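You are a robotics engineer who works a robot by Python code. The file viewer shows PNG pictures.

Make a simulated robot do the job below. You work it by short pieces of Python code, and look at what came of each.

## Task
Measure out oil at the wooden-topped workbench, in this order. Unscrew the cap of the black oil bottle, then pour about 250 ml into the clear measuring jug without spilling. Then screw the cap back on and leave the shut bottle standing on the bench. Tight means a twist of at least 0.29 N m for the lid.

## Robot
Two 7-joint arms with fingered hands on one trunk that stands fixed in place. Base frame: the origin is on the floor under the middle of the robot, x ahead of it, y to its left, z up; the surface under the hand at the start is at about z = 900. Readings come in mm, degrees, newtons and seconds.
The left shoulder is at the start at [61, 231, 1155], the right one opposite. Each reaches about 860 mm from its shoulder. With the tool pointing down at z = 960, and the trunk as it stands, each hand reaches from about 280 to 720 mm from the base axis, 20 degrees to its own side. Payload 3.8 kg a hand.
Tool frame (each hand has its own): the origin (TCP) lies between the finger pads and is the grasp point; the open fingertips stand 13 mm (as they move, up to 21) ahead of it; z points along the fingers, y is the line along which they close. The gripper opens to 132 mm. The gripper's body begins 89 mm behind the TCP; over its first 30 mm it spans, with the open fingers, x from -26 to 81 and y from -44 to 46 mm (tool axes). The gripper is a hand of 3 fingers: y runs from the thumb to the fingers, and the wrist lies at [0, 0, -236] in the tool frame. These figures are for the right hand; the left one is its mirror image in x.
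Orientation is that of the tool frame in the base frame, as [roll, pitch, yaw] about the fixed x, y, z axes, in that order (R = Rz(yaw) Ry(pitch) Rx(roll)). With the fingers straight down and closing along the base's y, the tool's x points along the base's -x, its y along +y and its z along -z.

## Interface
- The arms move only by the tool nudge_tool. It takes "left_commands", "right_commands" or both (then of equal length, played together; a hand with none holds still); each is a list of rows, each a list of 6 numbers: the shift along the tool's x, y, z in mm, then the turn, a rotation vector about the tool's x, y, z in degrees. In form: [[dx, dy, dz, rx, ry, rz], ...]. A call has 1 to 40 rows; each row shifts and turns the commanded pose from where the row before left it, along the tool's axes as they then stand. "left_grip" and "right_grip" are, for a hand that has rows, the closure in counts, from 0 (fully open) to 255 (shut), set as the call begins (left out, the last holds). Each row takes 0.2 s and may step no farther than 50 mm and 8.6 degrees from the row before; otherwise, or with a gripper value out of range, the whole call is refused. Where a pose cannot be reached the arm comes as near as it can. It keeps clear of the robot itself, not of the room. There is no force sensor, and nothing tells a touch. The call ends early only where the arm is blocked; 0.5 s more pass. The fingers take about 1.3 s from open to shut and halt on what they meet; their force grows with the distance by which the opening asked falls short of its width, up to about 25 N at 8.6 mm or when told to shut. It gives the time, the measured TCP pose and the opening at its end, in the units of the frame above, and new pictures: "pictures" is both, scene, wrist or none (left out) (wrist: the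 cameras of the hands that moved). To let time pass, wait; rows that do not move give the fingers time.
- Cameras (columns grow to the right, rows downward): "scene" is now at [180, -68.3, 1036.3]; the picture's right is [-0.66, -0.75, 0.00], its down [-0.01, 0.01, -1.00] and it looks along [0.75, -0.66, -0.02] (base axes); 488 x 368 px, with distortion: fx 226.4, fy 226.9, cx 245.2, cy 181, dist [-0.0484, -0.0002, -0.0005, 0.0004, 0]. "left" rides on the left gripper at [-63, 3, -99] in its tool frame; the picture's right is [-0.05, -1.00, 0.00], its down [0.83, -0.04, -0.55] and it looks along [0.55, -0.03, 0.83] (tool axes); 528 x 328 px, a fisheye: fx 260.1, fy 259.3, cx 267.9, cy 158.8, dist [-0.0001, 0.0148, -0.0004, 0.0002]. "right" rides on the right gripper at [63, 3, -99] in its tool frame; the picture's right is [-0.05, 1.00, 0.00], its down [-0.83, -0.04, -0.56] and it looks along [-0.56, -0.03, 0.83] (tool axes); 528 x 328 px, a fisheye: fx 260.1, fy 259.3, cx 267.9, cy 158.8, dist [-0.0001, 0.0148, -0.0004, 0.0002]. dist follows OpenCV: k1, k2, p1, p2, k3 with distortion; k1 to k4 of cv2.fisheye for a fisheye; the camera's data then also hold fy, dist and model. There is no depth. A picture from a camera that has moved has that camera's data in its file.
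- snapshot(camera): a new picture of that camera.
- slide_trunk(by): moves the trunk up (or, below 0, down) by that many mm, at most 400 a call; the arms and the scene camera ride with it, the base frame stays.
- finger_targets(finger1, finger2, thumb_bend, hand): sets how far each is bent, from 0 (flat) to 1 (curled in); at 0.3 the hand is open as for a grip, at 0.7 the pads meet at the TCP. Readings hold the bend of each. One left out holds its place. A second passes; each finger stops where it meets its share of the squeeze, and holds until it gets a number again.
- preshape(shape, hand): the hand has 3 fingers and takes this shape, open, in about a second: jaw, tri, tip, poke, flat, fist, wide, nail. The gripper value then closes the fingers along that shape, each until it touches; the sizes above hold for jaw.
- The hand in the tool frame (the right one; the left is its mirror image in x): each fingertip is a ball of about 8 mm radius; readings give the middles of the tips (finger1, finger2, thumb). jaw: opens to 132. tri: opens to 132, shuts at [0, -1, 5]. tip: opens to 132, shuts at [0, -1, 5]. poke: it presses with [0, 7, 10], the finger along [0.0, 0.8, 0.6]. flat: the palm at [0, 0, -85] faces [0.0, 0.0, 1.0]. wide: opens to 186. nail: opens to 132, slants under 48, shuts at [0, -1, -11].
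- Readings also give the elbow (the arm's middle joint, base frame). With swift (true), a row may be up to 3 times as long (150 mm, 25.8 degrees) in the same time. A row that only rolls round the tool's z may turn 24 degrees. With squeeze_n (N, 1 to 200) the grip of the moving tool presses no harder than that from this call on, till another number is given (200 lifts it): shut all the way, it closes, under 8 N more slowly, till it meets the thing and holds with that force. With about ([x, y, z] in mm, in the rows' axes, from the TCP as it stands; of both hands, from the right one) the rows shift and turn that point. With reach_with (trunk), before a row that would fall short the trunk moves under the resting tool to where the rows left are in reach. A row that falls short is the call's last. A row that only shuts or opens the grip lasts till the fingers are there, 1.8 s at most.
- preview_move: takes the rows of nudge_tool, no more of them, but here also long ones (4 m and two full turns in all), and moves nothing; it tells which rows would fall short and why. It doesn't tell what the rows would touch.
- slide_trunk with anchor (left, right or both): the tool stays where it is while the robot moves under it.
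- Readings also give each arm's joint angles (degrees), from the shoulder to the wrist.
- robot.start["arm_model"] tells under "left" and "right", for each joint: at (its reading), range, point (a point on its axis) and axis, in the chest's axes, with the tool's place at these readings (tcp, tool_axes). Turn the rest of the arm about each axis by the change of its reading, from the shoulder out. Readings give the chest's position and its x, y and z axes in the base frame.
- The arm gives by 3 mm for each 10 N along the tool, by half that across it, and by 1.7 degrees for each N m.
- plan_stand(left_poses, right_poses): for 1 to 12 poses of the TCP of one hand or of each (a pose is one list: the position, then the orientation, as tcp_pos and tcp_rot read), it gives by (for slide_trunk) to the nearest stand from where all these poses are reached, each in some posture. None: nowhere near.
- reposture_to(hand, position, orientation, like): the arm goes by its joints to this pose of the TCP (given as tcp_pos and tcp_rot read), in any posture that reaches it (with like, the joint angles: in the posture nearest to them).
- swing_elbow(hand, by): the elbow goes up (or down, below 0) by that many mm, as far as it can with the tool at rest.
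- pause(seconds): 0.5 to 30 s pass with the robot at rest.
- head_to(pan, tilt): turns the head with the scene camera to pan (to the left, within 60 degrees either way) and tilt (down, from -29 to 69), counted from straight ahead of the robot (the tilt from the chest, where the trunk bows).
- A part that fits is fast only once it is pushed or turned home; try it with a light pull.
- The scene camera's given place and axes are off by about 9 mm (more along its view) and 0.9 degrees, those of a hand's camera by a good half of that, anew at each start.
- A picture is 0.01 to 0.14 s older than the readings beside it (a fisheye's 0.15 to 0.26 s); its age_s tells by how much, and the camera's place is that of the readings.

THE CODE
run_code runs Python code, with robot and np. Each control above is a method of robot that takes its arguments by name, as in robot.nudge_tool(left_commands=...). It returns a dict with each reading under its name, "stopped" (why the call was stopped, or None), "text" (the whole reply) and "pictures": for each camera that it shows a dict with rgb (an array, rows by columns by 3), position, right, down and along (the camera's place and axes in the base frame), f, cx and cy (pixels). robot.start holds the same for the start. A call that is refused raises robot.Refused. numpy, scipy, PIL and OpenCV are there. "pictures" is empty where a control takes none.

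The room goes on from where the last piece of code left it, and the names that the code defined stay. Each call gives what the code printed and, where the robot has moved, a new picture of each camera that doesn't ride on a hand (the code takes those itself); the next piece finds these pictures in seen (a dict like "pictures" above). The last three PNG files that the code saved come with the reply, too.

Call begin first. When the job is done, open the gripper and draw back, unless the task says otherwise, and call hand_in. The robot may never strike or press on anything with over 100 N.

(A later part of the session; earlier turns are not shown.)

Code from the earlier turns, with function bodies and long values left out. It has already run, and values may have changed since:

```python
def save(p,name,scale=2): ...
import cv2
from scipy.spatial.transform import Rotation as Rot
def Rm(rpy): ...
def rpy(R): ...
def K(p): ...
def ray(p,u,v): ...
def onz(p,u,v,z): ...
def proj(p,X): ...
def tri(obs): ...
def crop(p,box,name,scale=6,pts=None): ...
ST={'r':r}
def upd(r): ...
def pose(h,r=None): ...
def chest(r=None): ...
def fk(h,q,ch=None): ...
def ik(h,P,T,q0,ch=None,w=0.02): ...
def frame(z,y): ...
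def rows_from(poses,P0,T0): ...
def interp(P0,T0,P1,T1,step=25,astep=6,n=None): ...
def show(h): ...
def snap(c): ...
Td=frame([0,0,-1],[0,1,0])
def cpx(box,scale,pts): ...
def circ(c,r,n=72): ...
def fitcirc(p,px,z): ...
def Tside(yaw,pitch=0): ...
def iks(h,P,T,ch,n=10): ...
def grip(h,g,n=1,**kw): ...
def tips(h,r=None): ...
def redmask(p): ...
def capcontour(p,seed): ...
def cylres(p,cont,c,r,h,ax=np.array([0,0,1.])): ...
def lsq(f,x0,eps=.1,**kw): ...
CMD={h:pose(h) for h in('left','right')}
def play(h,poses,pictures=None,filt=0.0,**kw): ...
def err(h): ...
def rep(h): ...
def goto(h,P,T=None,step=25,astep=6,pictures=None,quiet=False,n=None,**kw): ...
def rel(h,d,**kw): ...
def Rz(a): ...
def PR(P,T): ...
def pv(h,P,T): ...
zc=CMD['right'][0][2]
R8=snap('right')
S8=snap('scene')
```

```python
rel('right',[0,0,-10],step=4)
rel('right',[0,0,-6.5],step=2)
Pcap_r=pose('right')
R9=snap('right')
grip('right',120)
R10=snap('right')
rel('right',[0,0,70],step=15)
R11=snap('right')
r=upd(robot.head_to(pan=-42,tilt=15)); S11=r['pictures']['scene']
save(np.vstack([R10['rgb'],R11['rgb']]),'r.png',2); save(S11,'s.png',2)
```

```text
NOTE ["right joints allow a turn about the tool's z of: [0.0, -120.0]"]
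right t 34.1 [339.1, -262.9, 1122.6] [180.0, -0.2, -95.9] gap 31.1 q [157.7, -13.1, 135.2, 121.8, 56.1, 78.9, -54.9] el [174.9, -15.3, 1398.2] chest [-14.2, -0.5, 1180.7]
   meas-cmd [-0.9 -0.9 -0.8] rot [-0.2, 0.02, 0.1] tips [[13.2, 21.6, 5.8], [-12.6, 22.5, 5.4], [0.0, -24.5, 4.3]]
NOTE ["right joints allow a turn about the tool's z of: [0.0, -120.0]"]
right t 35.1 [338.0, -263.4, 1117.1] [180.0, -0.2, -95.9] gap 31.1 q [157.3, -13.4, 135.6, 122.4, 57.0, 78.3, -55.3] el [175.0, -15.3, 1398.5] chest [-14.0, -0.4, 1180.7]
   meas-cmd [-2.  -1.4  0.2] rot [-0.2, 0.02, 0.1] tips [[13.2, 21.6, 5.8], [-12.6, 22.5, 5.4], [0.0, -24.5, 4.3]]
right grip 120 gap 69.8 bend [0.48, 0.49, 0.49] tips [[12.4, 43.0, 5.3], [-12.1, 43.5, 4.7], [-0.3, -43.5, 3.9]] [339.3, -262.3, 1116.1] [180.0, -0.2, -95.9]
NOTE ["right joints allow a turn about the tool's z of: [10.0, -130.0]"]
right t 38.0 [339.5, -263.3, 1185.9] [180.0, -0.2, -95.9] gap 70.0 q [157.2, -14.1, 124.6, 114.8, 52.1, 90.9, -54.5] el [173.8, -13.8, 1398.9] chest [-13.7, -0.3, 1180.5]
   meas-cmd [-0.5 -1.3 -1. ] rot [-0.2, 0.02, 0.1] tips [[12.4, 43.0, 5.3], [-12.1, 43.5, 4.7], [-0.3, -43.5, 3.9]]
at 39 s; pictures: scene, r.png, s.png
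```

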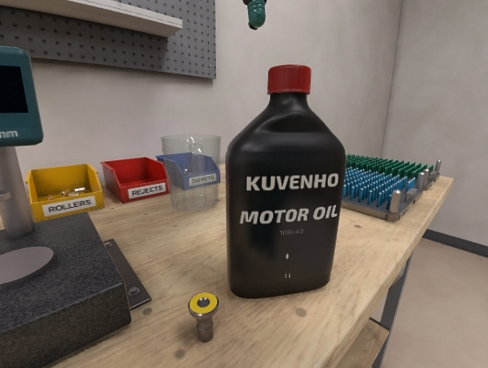

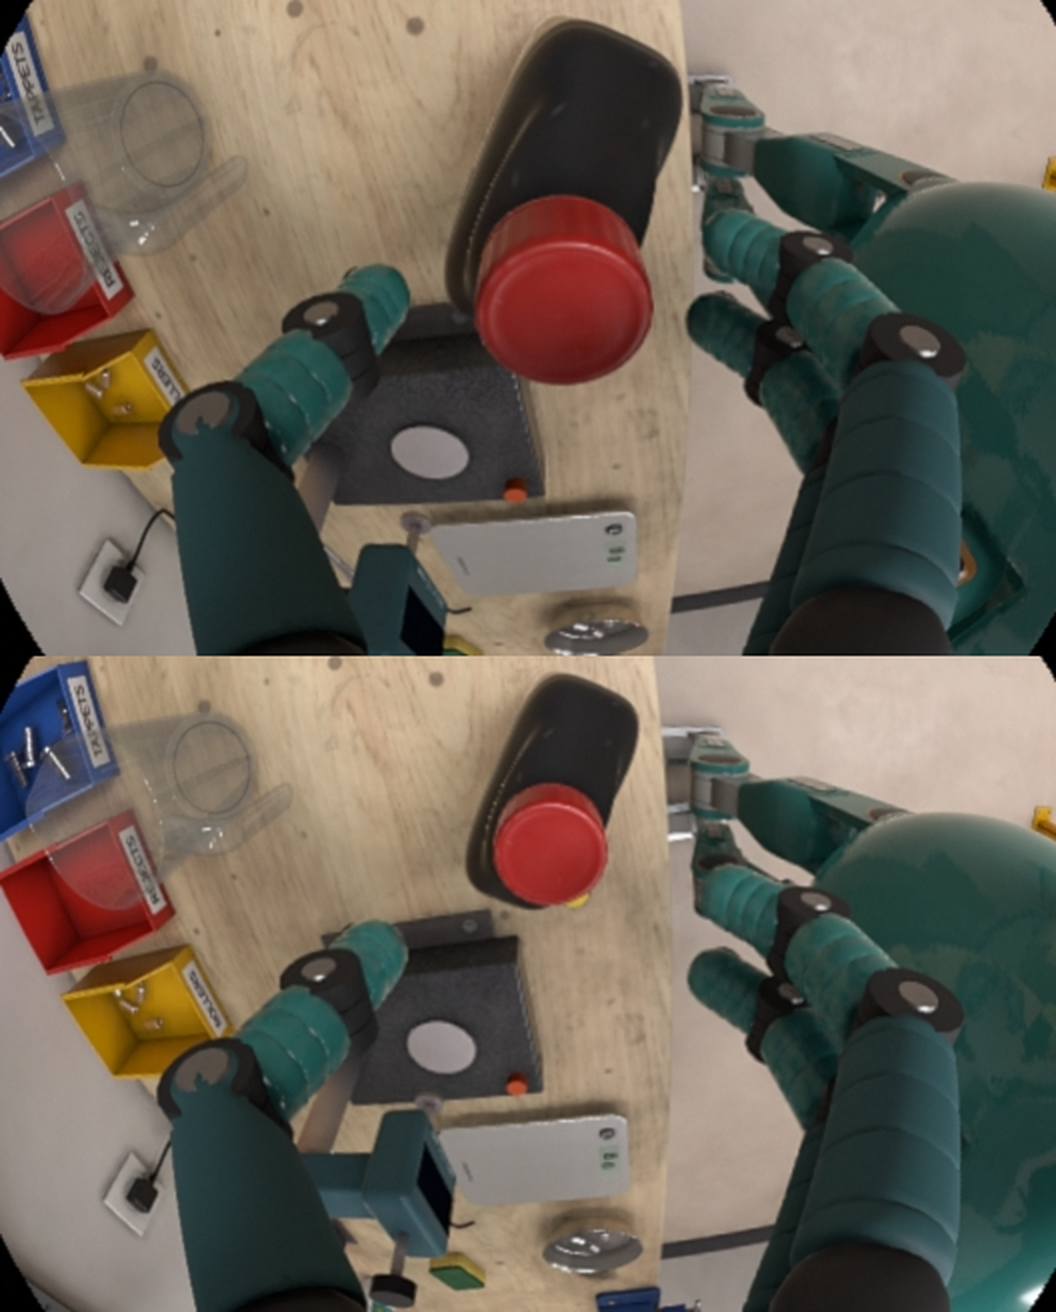

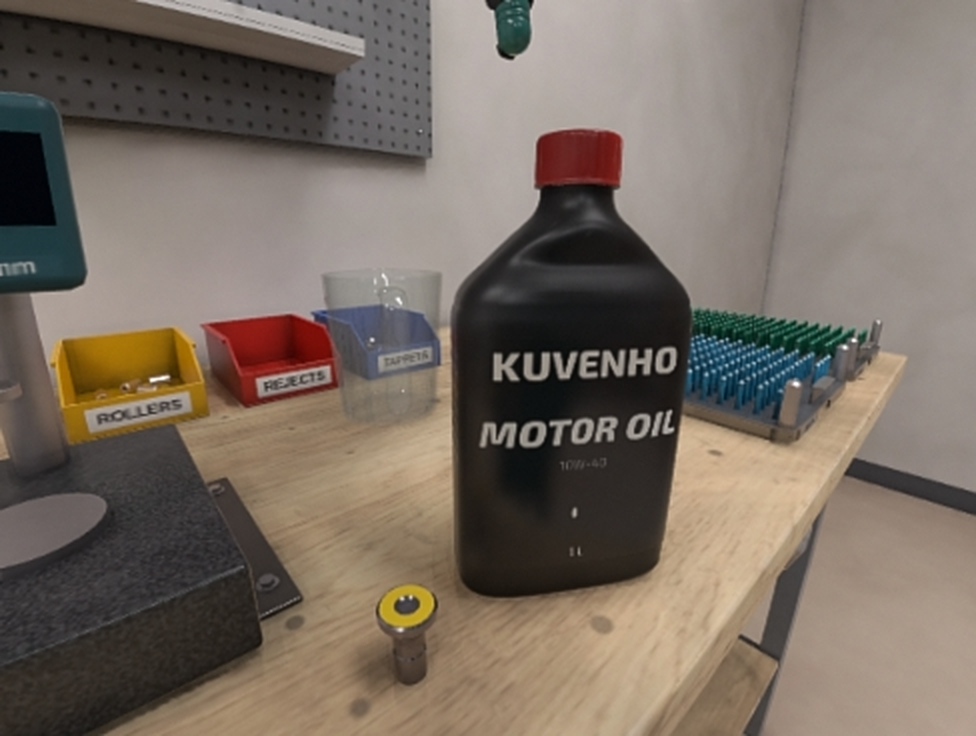

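```python
obs=[(p,capcontour(p,proj(p,[338,-263,1120])[0])) for p in (R10,R11)]
o=lsq(lambda a:np.concatenate([cylres(p,c,a[:3],18.3,24) for p,c in obs]),np.array([338,-263,1127.]),loss='soft_l1'); print(o.x)
X=np.array([onz(S11,u/2,v/2,897) for u,v in [(500,596),(635,577)]]); print(X); d=X[0]-X[1]; print(np.degrees(np.arctan2(d[1],d[0])))
rel('right',[0,0,50],step=25,quiet=True)
goto('right',[330,-520,1240],Rz(60)@Td,step=30)
def Rt(T,ax,a): return T@Rot.from_euler(ax,a,degrees=True).as_matrix()
B1=np.array([337,-263.]); Y1=60
Tg=Tside(Y1); Pg=np.r_[B1,990]
chain=[(Pg-Tg[:,2]*200+[0,0,150],Tg),(Pg-Tg[:,2]*95,Tg),(Pg,Tg),(Pg+[0,0,60],Tg),(np.array([480,-400,1050.]),Tside(35)),(np.array([630,-440,1040.]),Tside(15)),(np.array([630,-430,1060.]),Rt(Tside(15),'z',-60)),(np.array([630,-430,1130.]),Rt(Tside(15),'z',-100))]
for q0 in ([-13,33,32,116,128,-75,25],[-13,78,-11,118,5,38,143]):
    q=np.array(q0,float); print('---')
    Pp,Tp=chain[0]
    for P,T in chain:
        for a,b in interp(Pp,Tp,P,T,60,20): q,e,an=ik('right',a,b,q,w=0.05)
        Pp,Tp=P,T; print(P,q.round(),round(e,1),round(an,1),fk('right',q)[2][3].round())
```

```text
[ 334.1 -264.  1127.1]
[[ 335.6 -211.6  897. ]
 [ 293.1 -279.6  897. ]]
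58.0578907626584
NOTE ["right joints allow a turn about the tool's z of: [40.0, -130.0]"]
NOTE ["right joints allow a turn about the tool's z of: [230.0, -150.0]"]
right t 42.3 [326.7, -519.5, 1240.2] [179.7, 0.0, -119.8] gap 70.0 q [142.3, 26.0, 107.8, 85.0, 44.0, 92.2, -48.0] el [245.3, -234.7, 1445.8] chest [-19.7, -1.1, 1183.7]
   meas-cmd [-3.3  0.5  0.2] rot [0.15, 0.26, 0.2] tips [[12.4, 43.0, 5.3], [-12.1, 43.5, 4.7], [-0.3, -43.5, 3.9]]
---
[ 237.  -436.2 1140. ] [-19.  47.  59. 107. 145. -89.  32.] 0.0 0.0 [ -99. -493.  998.]
[ 289.5 -345.3  990. ] [-15.  30.  37. 111. 127. -83.  17.] 0.0 0.0 [ -91. -421.  925.]
[ 337. -263.  990.] [ -9.  26.  26. 118. 116. -72.  23.] 0.0 0.0 [ -59. -399.  904.]
[ 337. -263. 1050.] [ -7.  32.  29. 125. 117. -69.  33.] 0.0 0.0 [ -46. -425.  917.]
[ 480. -400. 1050.] [  5.  37.  31. 104. 105. -56.  35.] 0.0 0.0 [  27. -447.  931.]
[ 630. -440. 1040.] [ 24.  35.  20.  87.  80. -36.  44.] 0.0 0.0 [ 130. -424.  942.]
[ 630. -430. 1060.] [ 23.  41.  14.  90.  79. -30.  -7.] 0.0 0.0 [ 122. -451.  961.]
[ 630. -430. 1130.] [ 25.  52.  10.  94.  74. -29. -29.] 0.0 0.0 [ 128. -489. 1009.]
---
[ 237.  -436.2 1140. ] [-58.  70.  51. 105.  -0.  76. 171.] 0.1 0.0 [-156. -533. 1186.]
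[ 289.5 -345.3  990. ] [-34.  69.  13. 109.  -9.  58. 156.] 0.0 0.0 [-106. -541. 1103.]
[ 337. -263.  990.] [-19.  69.   0. 118. -13.  41. 159.] 0.0 0.0 [ -58. -544. 1073.]
[ 337. -263. 1050.] [-24.  74.  11. 124.  -9.  38. 165.] 0.0 0.0 [ -61. -554. 1109.]
[ 480. -400. 1050.] [ -8.  73.   5. 103.  -7.  27. 168.] 0.0 0.0 [ -10. -554. 1088.]
[ 630. -440. 1040.] [ 22.  66. -16.  87. -11.   5. 168.] 0.0 0.0 [ 104. -526. 1057.]
[ 630. -430. 1060.] [ 23.  68. -16.  90. -39.   2. 138.] 0.0 0.0 [ 105. -530. 1067.]
[ 630. -430. 1130.] [ 31.  81. -25.  94. -52.  -3. 125.] 0.0 0.0 [ 109. -549. 1143.]
at 42 s; pictures: scene
```

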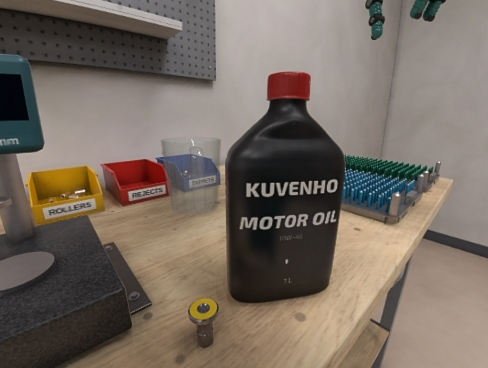

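```python
goto('right',[330,-600,1250],Rz(30)@Td,step=30)
P=np.array([330,-600,1230.]); T=Tside(30)
q,e,a=ik('right',P,T,[-19,47,59,107,145,-60,32],w=0.05); print(q,e,a,fk('right',q)[2][3])
try:
    r=upd(robot.reposture_to(hand='right',position=P.tolist(),orientation=rpy(T).tolist(),like=q.tolist())); print(r['text']); CMD['right']=(P,T); rep('right')
except robot.Refused as ex: print('refused',ex)
```

```text
NOTE ["right joints allow a turn about the tool's z of: [200.0, -180.0]"]
right t 44.0 [328.9, -600.3, 1249.4] [-179.9, -0.2, -150.2] gap 70.0 q [136.3, 40.0, 102.3, 66.3, 48.6, 98.8, -19.3] el [255.5, -317.0, 1419.7] chest [-15.8, 0.1, 1181.4]
   meas-cmd [-1.1 -0.3 -0.6] rot [-0.19, 0.12, -0.2] tips [[12.4, 43.0, 5.3], [-12.1, 43.5, 4.7], [-0.3, -43.5, 3.9]]
[-21.6  65.9  64.2  85.6 141.5 -68.7  32.8] 0.023611096948535304 0.00702548057018218 [ -74.8 -544.9 1090.7]
refused it found no way there; nothing moved
at 44 s; pictures: scene
```

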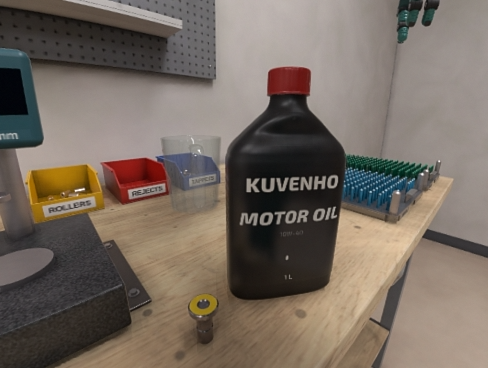

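```python
qa=np.array(ST['r']['right_joint angles']); qb=q.copy()
for t in np.linspace(0,1,11):
    qq=qa+(qb-qa)*t; P_,T_,pts=fk('right',qq); print(round(t,1),qq.round(),P_.round(),T_[:,2].round(2).tolist(),'el',pts[3].round(),'wr',pts[5].round())
```

```text
0.0 [136.  40. 102.  66.  49.  99. -19.] [ 329. -600. 1249.] [0.0, -0.0, -1.0] el [ 254. -317. 1419.] wr [ 329. -600. 1485.]
0.1 [121.  43.  98.  68.  58.  82. -14.] [ 305. -709. 1183.] [-0.09, -0.29, -0.95] el [ 289. -350. 1352.] wr [ 327. -642. 1409.]
0.2 [105.  45.  95.  70.  67.  65.  -9.] [ 246. -811. 1160.] [-0.25, -0.57, -0.79] el [ 302. -385. 1281.] wr [ 305. -677. 1346.]
0.3 [89. 48. 91. 72. 76. 49. -4.] [ 176. -890. 1187.] [-0.39, -0.79, -0.48] el [ 294. -419. 1211.] wr [ 269. -704. 1299.]
0.4 [73. 50. 87. 74. 86. 32.  2.] [ 124. -934. 1257.] [-0.44, -0.9, -0.06] el [ 265. -452. 1148.] wr [ 228. -722. 1270.]
0.5 [57. 53. 83. 76. 95. 15.  7.] [ 113. -937. 1347.] [-0.33, -0.86, 0.38] el [ 220. -481. 1098.] wr [ 190. -733. 1256.]
0.6 [ 42.  56.  79.  78. 104.  -2.  12.] [ 151. -902. 1421.] [-0.04, -0.7, 0.71] el [ 164. -505. 1063.] wr [ 160. -736. 1253.]
0.7 [ 26.  58.  76.  80. 114. -18.  17.] [ 223. -837. 1449.] [0.35, -0.44, 0.83] el [ 100. -524. 1045.] wr [ 140. -734. 1254.]
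0.8 [ 10.  61.  72.  82. 123. -35.  22.] [ 298. -758. 1417.] [0.71, -0.12, 0.69] el [  36. -536. 1045.] wr [ 130. -730. 1253.]
0.9 [ -6.  63.  68.  84. 132. -52.  28.] [ 341. -676. 1333.] [0.91, 0.2, 0.37] el [ -23. -543. 1061.] wr [ 127. -724. 1246.]
1.0 [-22.  66.  64.  86. 142. -69.  33.] [ 330. -600. 1230.] [0.87, 0.5, 0.0] el [ -75. -545. 1091.] wr [ 125. -718. 1230.]
at 44 s; pictures: none, as the robot has not moved
```

```python
def repost(h,qq):
    P_,T_,_=fk(h,qq)
    r=upd(robot.reposture_to(hand=h,position=P_.tolist(),orientation=rpy(T_).tolist(),like=[float(x) for x in qq])); CMD[h]=(P_,T_); rep(h)
QPATH=[qa+(qb-qa)*t for t in (0,.25,.5,.75,1)]
for qq in QPATH[1:]:
    try: repost('right',qq)
    except robot.Refused as ex: print('refused',ex); break
```

```text
right t 46.0 [211.0, -855.4, 1167.5] [-133.4, -19.5, 172.2] gap 70.1 q [95.9, 46.1, 93.2, 70.7, 71.4, 56.7, -5.7] el [296.3, -402.2, 1247.1] chest [-17.4, 0.4, 1182.7]
   meas-cmd [-0.  -1.1  0.5] rot [0.0, 0.14, 0.04] tips [[12.4, 43.0, 5.3], [-12.1, 43.5, 4.7], [-0.3, -43.5, 3.9]]
right t 53.6 [109.3, -936.5, 1349.7] [-66.7, -18.6, 151.1] gap 70.1 q [-26.3, 140.6, -52.6, 73.4, 47.1, -63.4, -56.8] el [104.6, -472.2, 1385.6] chest [-17.5, 0.3, 1182.3]
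   meas-cmd [ 0.1  0.2 -0.1] rot [0.13, -0.15, -0.06] tips [[12.4, 43.0, 5.3], [-12.1, 43.5, 4.7], [-0.3, -43.5, 3.9]]
right t 60.9 [257.5, -798.7, 1444.3] [-4.8, -36.8, 160.6] gap 70.1 q [119.2, 66.2, 113.6, 80.0, 18.5, -102.3, -10.2] el [215.4, -459.5, 1342.5] chest [-17.0, -0.2, 1183.9]
   meas-cmd [-0.5 -0.  -0.3] rot [-0.2, 0.01, 0.17] tips [[12.4, 43.0, 5.3], [-12.1, 43.5, 4.7], [-0.3, -43.5, 3.9]]
right t 66.8 [328.4, -600.0, 1235.6] [44.1, -89.4, 166.1] gap 70.1 q [-20.4, 66.0, 63.1, 85.1, 140.4, -69.3, 33.1] el [-74.4, -546.4, 1091.2] chest [-21.2, -0.3, 1184.6]
   meas-cmd [ 0.1  0.3 -0.3] rot [-0.15, -0.02, 0.21] tips [[12.4, 43.0, 5.3], [-12.1, 43.5, 4.7], [-0.3, -43.5, 3.9]]
at 67 s; pictures: scene
```

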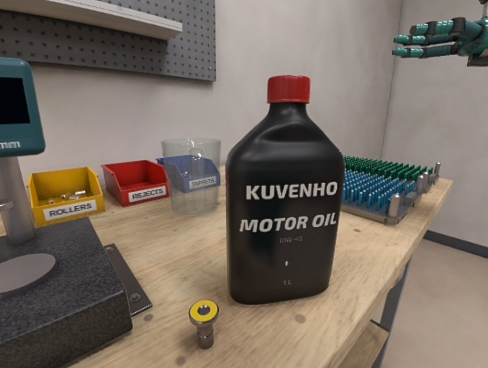

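```python
def pvchain(h,chain,step=45,astep=8):
    P0,T0=CMD[h]; rows=rows_from([(np.array(P,float),T) for P,T in chain],P0,T0)
    o=robot.preview_move(**{h+'_commands':rows}); print(o['text'])
B1=np.array([335,-263.]); Y1=59
Tg=Tside(Y1); Pg=np.r_[B1,990]
chain=[(Pg-Tg[:,2]*130+[0,0,120],Tg),(Pg-Tg[:,2]*100,Tg),(Pg,Tg),(Pg+[0,0,60],Tg),(np.array([480,-400,1050.]),Tside(35)),(np.array([630,-440,1040.]),Tside(15)),(np.array([630,-430,1060.]),Rt(Tside(15),'z',-60)),(np.array([630,-430,1130.]),Rt(Tside(15),'z',-100))]
pvchain('right',chain)
for xy in ([335,-263],[340,-240],[340,-220]):
    print(xy,[(z,a,robot.plan_stand(left_poses=[PR(np.r_[xy,z],Rz(a)@Td)])['text']) for z in (1118,1165) for a in (0,90,180,270)])
CMD['left']=pose('left')
pvchain('left',[([330,-150,1250],Td),([335,-263,1165],Td),([335,-263,1118],Td)])
```

```text
every row is in reach
right fingertips at the last pose, as now bent (base frame): [[630.0, -410.0, 1170.0], [636.0, -433.0, 1174.0], [636.0, -436.0, 1087.0]]
[335, -263] [(1118, 0, 'by: None'), (1118, 90, 'by: None'), (1118, 180, 'by: None'), (1118, 270, 'by: None'), (1165, 0, 'by: None'), (1165, 90, 'by: None'), (1165, 180, 'by: None'), (1165, 270, 'by: None')]
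[340, -240] [(1118, 0, 'by: 0.0'), (1118, 90, 'by: 0.0'), (1118, 180, 'by: 0.0'), (1118, 270, 'by: 0.0'), (1165, 0, 'by: None'), (1165, 90, 'by: None'), (1165, 180, 'by: None'), (1165, 270, 'by: None')]
[340, -220] [(1118, 0, 'by: 0.0'), (1118, 90, 'by: 0.0'), (1118, 180, 'by: 0.0'), (1118, 270, 'by: 0.0'), (1165, 0, 'by: 0.0'), (1165, 90, 'by: 0.0'), (1165, 180, 'by: 0.0'), (1165, 270, 'by: 0.0')]
every row is in reach
left fingertips at the last pose, as now bent (base frame): [[348.0, -188.0, 1113.0], [324.0, -188.0, 1113.0], [336.0, -337.0, 1114.0]]
at 67 s; pictures: scene
```

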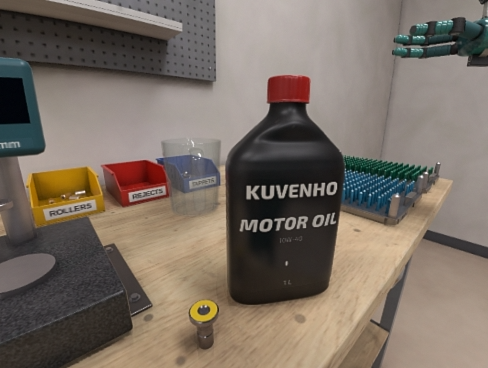

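```python
Pg=np.r_[B1,987]
goto('right',Pg-Tg[:,2]*150+[0,0,130],Tg,step=25,right_grip=0)
goto('right',Pg-Tg[:,2]*110,Tg,step=20)
R12=snap('right'); save(R12,'r.png',2)
```

```text
NOTE ["right joints allow a turn about the tool's z of: [160.0, -230.0]"]
right t 69.4 [256.9, -390.5, 1116.5] [65.1, -89.8, 174.0] gap 130.9 q [-22.7, 45.5, 50.6, 114.6, 144.0, -78.4, 26.5] el [-119.6, -482.5, 999.3] chest [-21.2, -0.2, 1184.6]
   meas-cmd [-0.8  1.1 -0.5] rot [-0.02, -0.2, 0.1] tips [[12.5, 74.2, 4.8], [-12.0, 74.4, 6.2], [-0.3, -75.8, 4.4]]
NOTE ["right joints allow a turn about the tool's z of: [190.0, -200.0]"]
right t 71.3 [279.1, -356.1, 989.2] [39.5, -89.8, -160.5] gap 130.9 q [-19.9, 35.0, 34.6, 109.4, 132.6, -79.4, 11.5] el [-114.7, -436.4, 948.1] chest [-20.7, -0.3, 1184.3]
   meas-cmd [0.8 1.2 2.2] rot [0.07, -0.19, 0.0] tips [[12.5, 74.2, 4.8], [-12.0, 74.4, 6.2], [-0.3, -75.8, 4.4]]
at 71 s; pictures: scene, r.png
```

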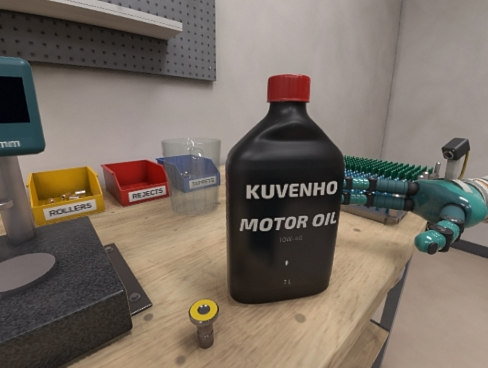

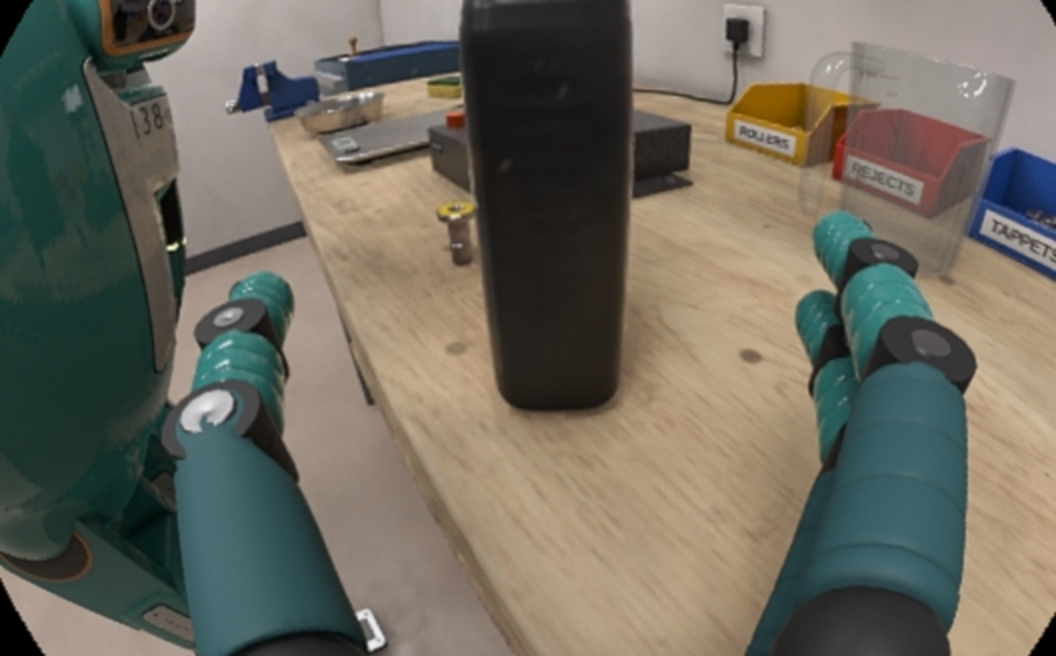

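```python
P,T=pose('right')
def intool(h,X,r=None):
    P,T=pose(h,r); return (np.array(X)-P)@T
for (u,v) in [(499,395),(619,390),(559,409)]:
    print(intool('right',onz(R12,u/2,v/2,897)))
def onplane(p,u,v,X0,n):
    d=ray(p,u,v); return p['position']+d*((X0-p['position'])@n)/(d@n)
for (u,v) in [(463,60),(632,60),(477,200),(630,200)]:
    print(intool('right',onplane(R12,u/2,v/2,P+T[:,2]*62,T[:,2])))
goto('right',Pg-Tg[:,2]*40,Tg,step=12)
R13=snap('right'); save(R13,'r.png',2)
```

```text
[-92.4 -21.6  73.8]
[-92.5  31.6  74. ]
[-92.4   4.6  63.5]
[ 48.8 -19.7  62. ]
[46.6 30.4 62. ]
[  3.  -19.6  62. ]
[ 0.8 30.3 62. ]
NOTE ["right joints allow a turn about the tool's z of: [190.0, -200.0]"]
right t 73.6 [314.9, -296.2, 987.2] [87.8, -89.9, 151.4] gap 130.9 q [-15.8, 32.9, 26.7, 115.9, 125.2, -70.1, 15.6] el [-91.4, -429.3, 932.4] chest [-20.7, -0.3, 1184.3]
   meas-cmd [0.5 1.1 0.2] rot [-0.05, -0.09, 0.2] tips [[12.5, 74.2, 4.8], [-12.0, 74.4, 6.2], [-0.3, -75.8, 4.4]]
at 74 s; pictures: scene, r.png
```

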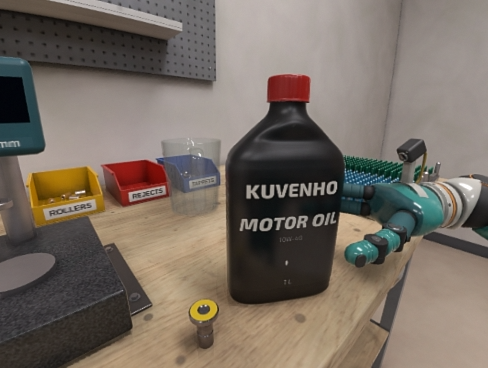

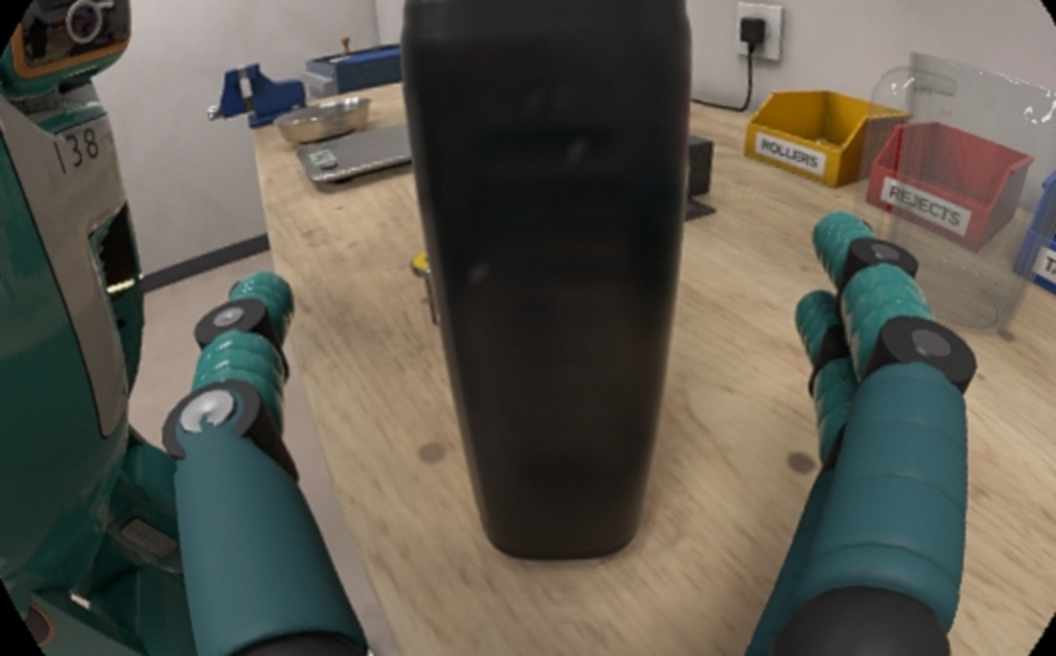

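```python
print(tri([(R12,559/2,409/2),(R13,562/2,558/2)]), intool('right',tri([(R12,559/2,409/2),(R13,562/2,558/2)])[0]))
P,T=pose('right')
for (u,v) in [(405,60),(691,60),(428,250),(681,250)]:
    print(intool('right',onplane(R13,u/2,v/2,P+T[:,2]*-5,T[:,2])))
Pg2=Pg-5*Tg[:,2]+2.0*Tg[:,1]
goto('right',Pg2,Tg,step=10)
grip('right',125)
grip('right',255,squeeze_n=200)
rep('right')
R14=snap('right'); save(R14,'r.png',2); S14=snap('scene'); crop(S14,(200,60,440,320),'c1.png',4)
```

```text
(array([ 309.7, -314.4,  908.7]), [array([ 0.2, -0. ]), array([-0.3, -0. ])]) [-78.5   4.8 -18.3]
[ 55.7 -18.9  -5. ]
[53.4 31.6 -5. ]
[ 17.5 -19.7  -5. ]
[15.  31.8 -5. ]
NOTE ["right joints allow a turn about the tool's z of: [190.0, -200.0]"]
right t 74.8 [333.7, -269.2, 986.4] [56.8, -89.9, -177.6] gap 130.9 q [-12.9, 32.2, 22.4, 117.6, 121.3, -66.0, 17.8] el [-74.6, -424.3, 923.8] chest [-20.7, -0.2, 1184.3]
   meas-cmd [-0.4 -0.9 -0.6] rot [0.0, -0.1, 0.2] tips [[12.5, 74.2, 4.8], [-12.0, 74.4, 6.2], [-0.3, -75.8, 4.4]]
right grip 125 gap 64.1 bend [0.51, 0.51, 0.5] tips [[12.1, 39.6, 4.9], [-12.0, 39.1, 5.6], [-0.6, -41.4, 3.7]] [333.7, -269.7, 986.5] [84.4, -89.8, 154.6]
right grip 255 gap 51.2 bend [0.55, 0.55, 0.54] tips [[12.0, 32.8, 5.3], [-11.8, 32.5, 5.5], [0.3, -35.0, 4.1]] [333.3, -269.5, 986.6] [88.5, -89.9, 150.6]
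right t 77.8 [333.3, -269.5, 986.6] [88.5, -89.9, 150.6] gap 51.2 q [-12.9, 32.3, 22.5, 117.6, 121.3, -66.1, 17.8] el [-74.6, -424.3, 923.8] chest [-20.9, -0.2, 1184.3]
   meas-cmd [-0.8 -1.2 -0.4] rot [-0.05, -0.09, 0.1] tips [[12.0, 32.8, 5.3], [-11.8, 32.5, 5.5], [0.3, -35.0, 4.1]]
at 78 s; pictures: scene, r.png, c1.png
```

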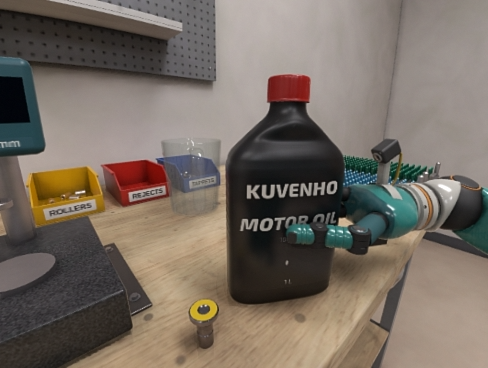

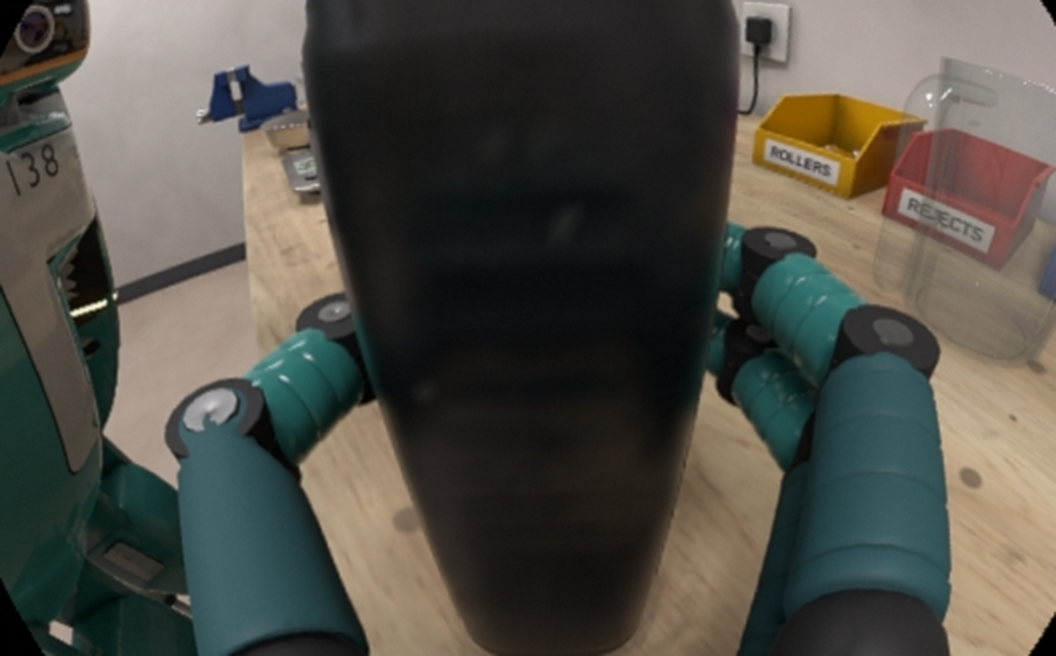

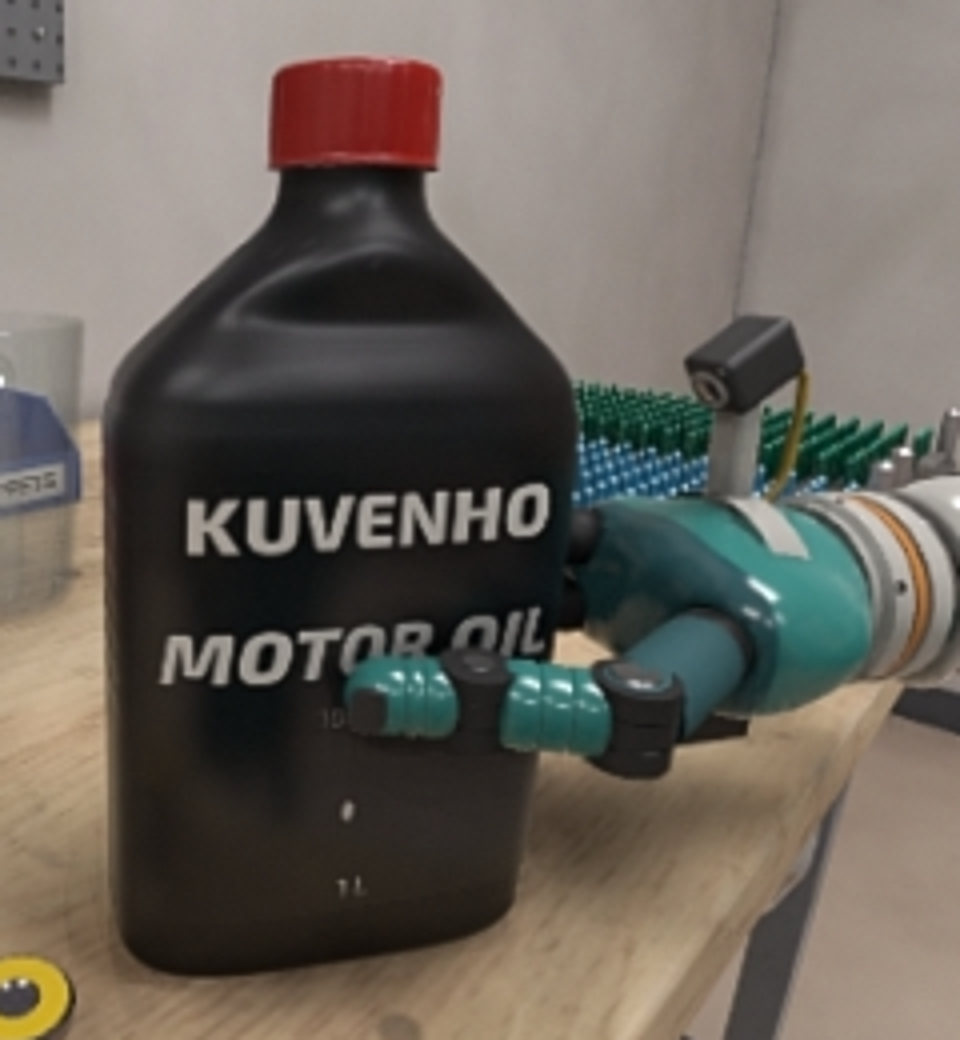

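```python
rel('right',[0,0,25],step=5)
R15=snap('right'); S15=snap('scene')
def blend(a,b):
    ga=cv2.cvtColor(a,cv2.COLOR_RGB2GRAY); gb=cv2.cvtColor(b,cv2.COLOR_RGB2GRAY); return np.dstack([ga,gb,gb])
def gam(a,g=.55): return (255*(a/255.)**g).astype(np.uint8)
save(gam(np.vstack([R14['rgb'],R15['rgb']])),'r.png',2); crop(S15,(200,30,440,320),'c1.png',4)
```

```text
NOTE ["right joints allow a turn about the tool's z of: [180.0, -210.0]"]
right t 79.2 [334.9, -269.5, 1011.1] [123.7, -90.0, 115.4] gap 50.7 q [-12.6, 34.3, 24.1, 120.5, 121.8, -64.5, 22.0] el [-72.9, -434.0, 931.0] chest [-19.9, -0.6, 1186.2]
   meas-cmd [ 0.8 -1.2 -0.9] rot [-0.0, -0.0, 0.1] tips [[12.0, 32.8, 5.3], [-11.8, 32.5, 5.5], [0.3, -35.0, 4.1]]
at 79 s; pictures: scene, r.png, c1.png
```

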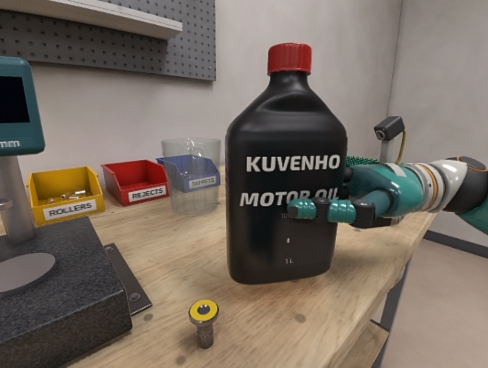

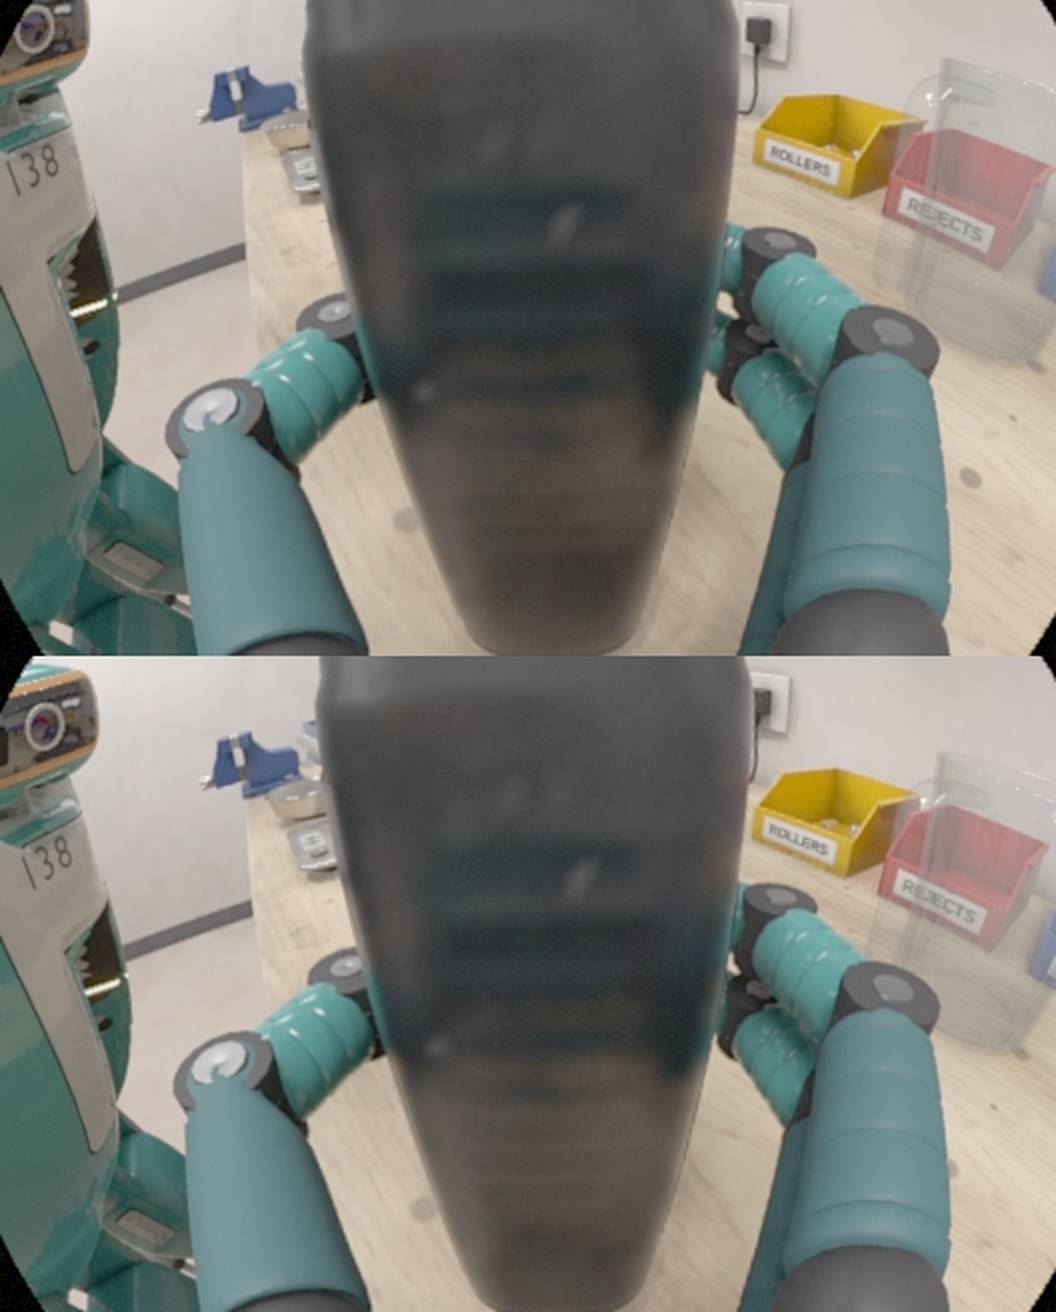

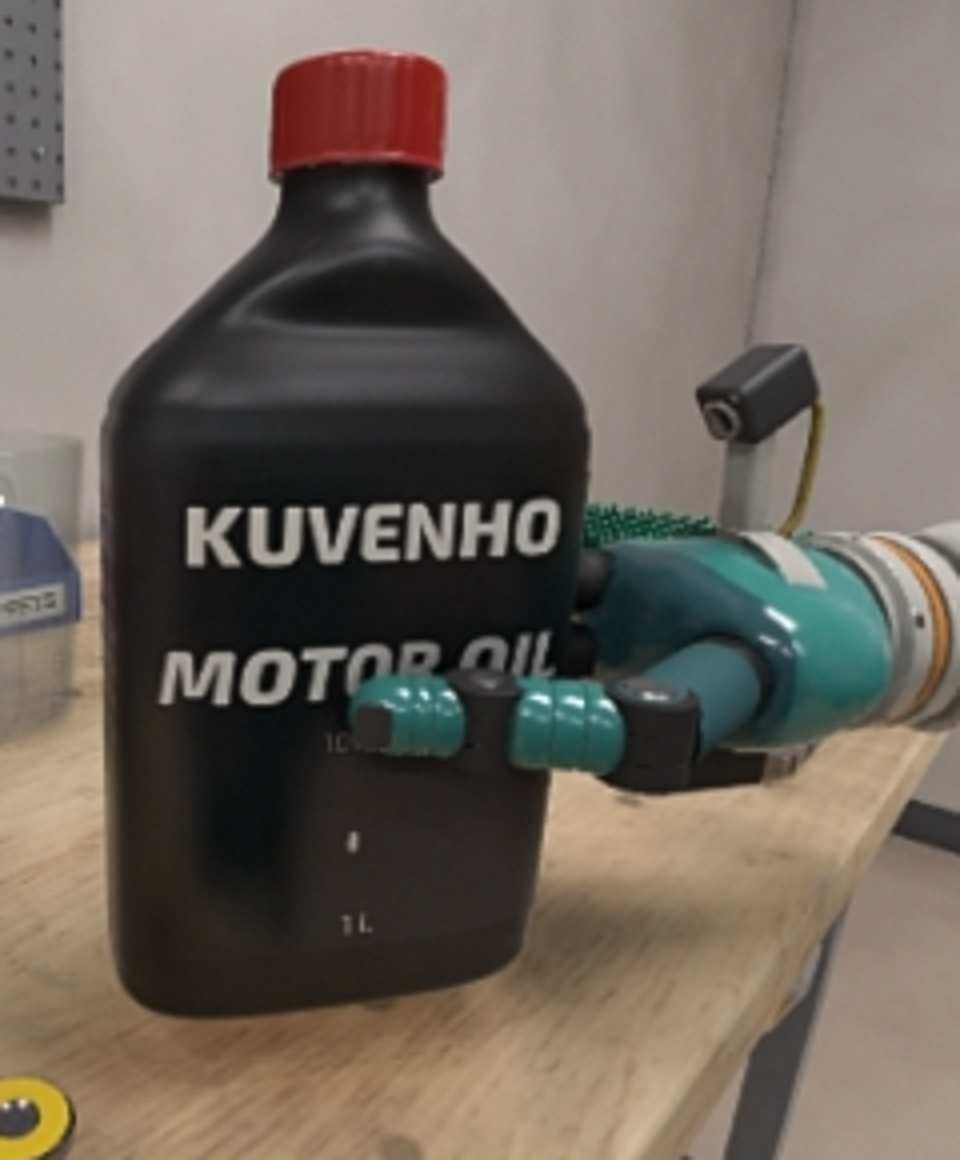

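```python
goto('right',[450,-390,1025],Tside(30),step=12,astep=3)
R16=snap('right')
goto('right',[450,-390,1025],Rt(Tside(30),'z',-85),astep=3)
R17=snap('right'); S17=snap('scene')
upd(robot.pause(seconds=10))
R18=snap('right')
save(gam(np.vstack([R16['rgb'],R17['rgb'],R18['rgb']])),'r.png',1); save(S17,'s.png',2)
```

```text
NOTE ["right joints allow a turn about the tool's z of: [180.0, -210.0]"]
right t 83.2 [449.7, -388.0, 1023.5] [-166.3, -89.6, 16.3] gap 50.7 q [-6.1, 38.1, 26.6, 113.0, 107.3, -42.0, 33.4] el [-36.0, -454.3, 937.7] chest [-17.5, 0.0, 1183.6]
   meas-cmd [-0.3  2.  -1.5] rot [-0.11, 0.38, 0.0] tips [[12.0, 32.8, 5.3], [-11.8, 32.5, 5.5], [0.3, -35.0, 4.1]]
NOTE ["right joints allow a turn about the tool's z of: [260.0, -120.0]"]
right t 89.5 [449.2, -389.7, 1024.8] [90.1, -5.2, 120.0] gap 50.7 q [-1.6, 30.0, 32.2, 113.1, 99.6, -51.4, -48.5] el [-14.1, -415.9, 908.4] chest [-17.4, 0.0, 1183.6]
   meas-cmd [-0.8  0.3 -0.2] rot [0.12, 0.19, 0.01] tips [[12.0, 32.8, 5.3], [-11.8, 32.5, 5.5], [0.3, -35.0, 4.1]]
at 99 s; pictures: scene, r.png, s.png
```

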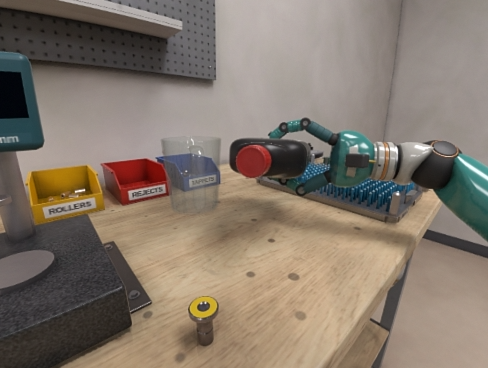

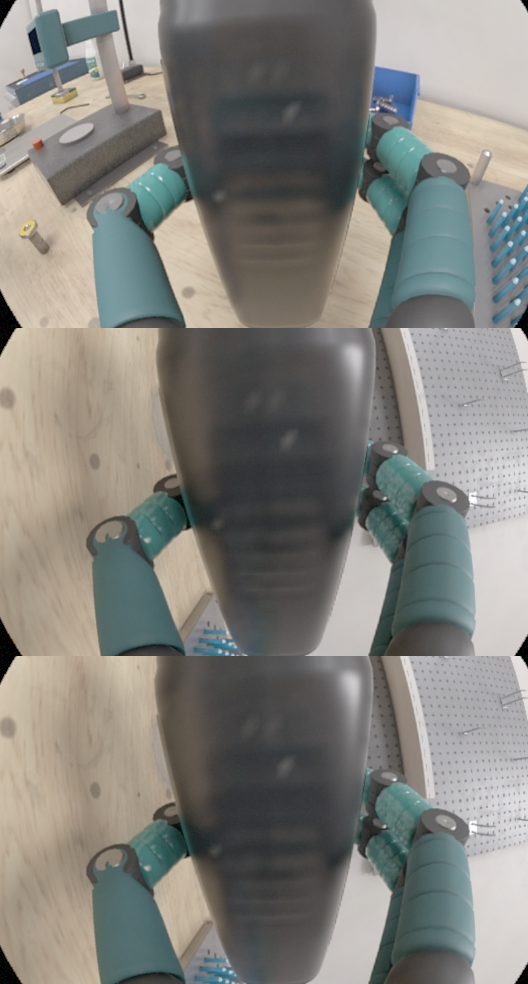

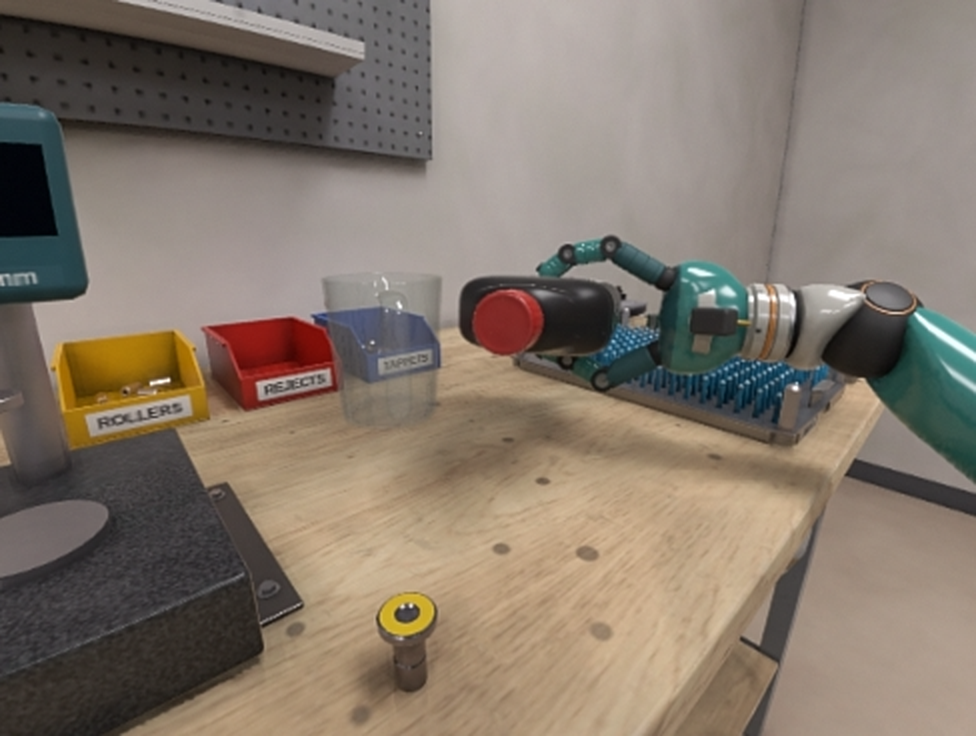

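```python
def track(pa,pb,pts,w=12,s=25):
    ga=cv2.GaussianBlur(cv2.cvtColor(pa['rgb'],cv2.COLOR_RGB2GRAY).astype(np.float32),(0,0),1); gb=cv2.GaussianBlur(cv2.cvtColor(pb['rgb'],cv2.COLOR_RGB2GRAY).astype(np.float32),(0,0),1)
    out=[]
    for u,v in pts:
        t=ga[v-w:v+w+1,u-w:u+w+1]; v0=max(0,v-w-s);u0=max(0,u-w-s); im=gb[v0:v+w+s+1,u0:u+w+s+1]
        m=cv2.matchTemplate(im,t,cv2.TM_CCOEFF_NORMED); j,i=np.unravel_index(m.argmax(),m.shape); dx=dy=0
        if 0<i<m.shape[1]-1: dx=.5*(m[j,i-1]-m[j,i+1])/(m[j,i-1]-2*m[j,i]+m[j,i+1])
        if 0<j<m.shape[0]-1: dy=.5*(m[j-1,i]-m[j+1,i])/(m[j-1,i]-2*m[j,i]+m[j+1,i])
        out.append((round(float(u0+w+i+dx-u),1),round(float(v0+w+j+dy-v),1),round(float(m.max()),2)))
    return out
BM=[(283,112),(213,195),(258,72)]
upd(robot.pause(seconds=20)); R19=snap('right'); rep('right')
S19=snap('scene')
goto('right',[450,-390,1025],Tside(30),astep=3)
R20=snap('right')
for p in (R15,R16,R17,R18,R19,R20): print(track(R14,p,BM))
print(track(S17,S19,[(253,160),(203,305)]))
```

```text
right t 119.5 [448.7, -389.4, 1024.8] [90.1, -5.3, 120.0] gap 51.2 q [-1.7, 30.0, 32.1, 113.2, 99.6, -51.4, -48.4] el [-14.1, -415.9, 908.4] chest [-17.5, 0.0, 1183.6]
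   meas-cmd [-1.3  0.6 -0.2] rot [0.21, 0.24, 0.01] tips [[11.7, 32.2, 5.6], [-11.7, 32.0, 5.1], [-0.3, -36.7, 4.3]]
NOTE ["right joints allow a turn about the tool's z of: [180.0, -210.0]"]
right t 125.7 [450.3, -389.7, 1024.2] [172.6, -89.8, 37.5] gap 51.2 q [-6.0, 38.0, 26.6, 112.4, 107.7, -42.4, 32.7] el [-36.1, -450.1, 936.5] chest [-17.4, -0.1, 1183.6]
   meas-cmd [ 0.3  0.3 -0.8] rot [-0.12, 0.16, 0.1] tips [[11.7, 32.2, 5.6], [-11.7, 32.0, 5.1], [-0.3, -36.7, 4.3]]
[(8.2, -0.7, 0.99), (6.1, -0.4, 0.99), (7.8, -0.1, 0.91)]
[(8.7, -0.0, 0.99), (6.8, 0.1, 0.96), (9.3, 1.4, 0.96)]
[(6.5, -0.7, 0.97), (5.2, -1.1, 0.76), (3.8, 2.3, 0.88)]
[(3.3, -1.9, 0.98), (2.6, -2.0, 0.84), (0.4, 1.2, 0.9)]
[(-1.7, 0.4, 0.96), (-0.9, -0.9, 0.83), (-4.2, 2.6, 0.95)]
[(-1.0, 2.6, 0.99), (-0.5, 1.2, 0.91), (-1.0, 3.6, 0.93)]
[(0.8, 0.8, 0.98), (-0.0, 0.0, 1.0)]
at 126 s; pictures: scene
```

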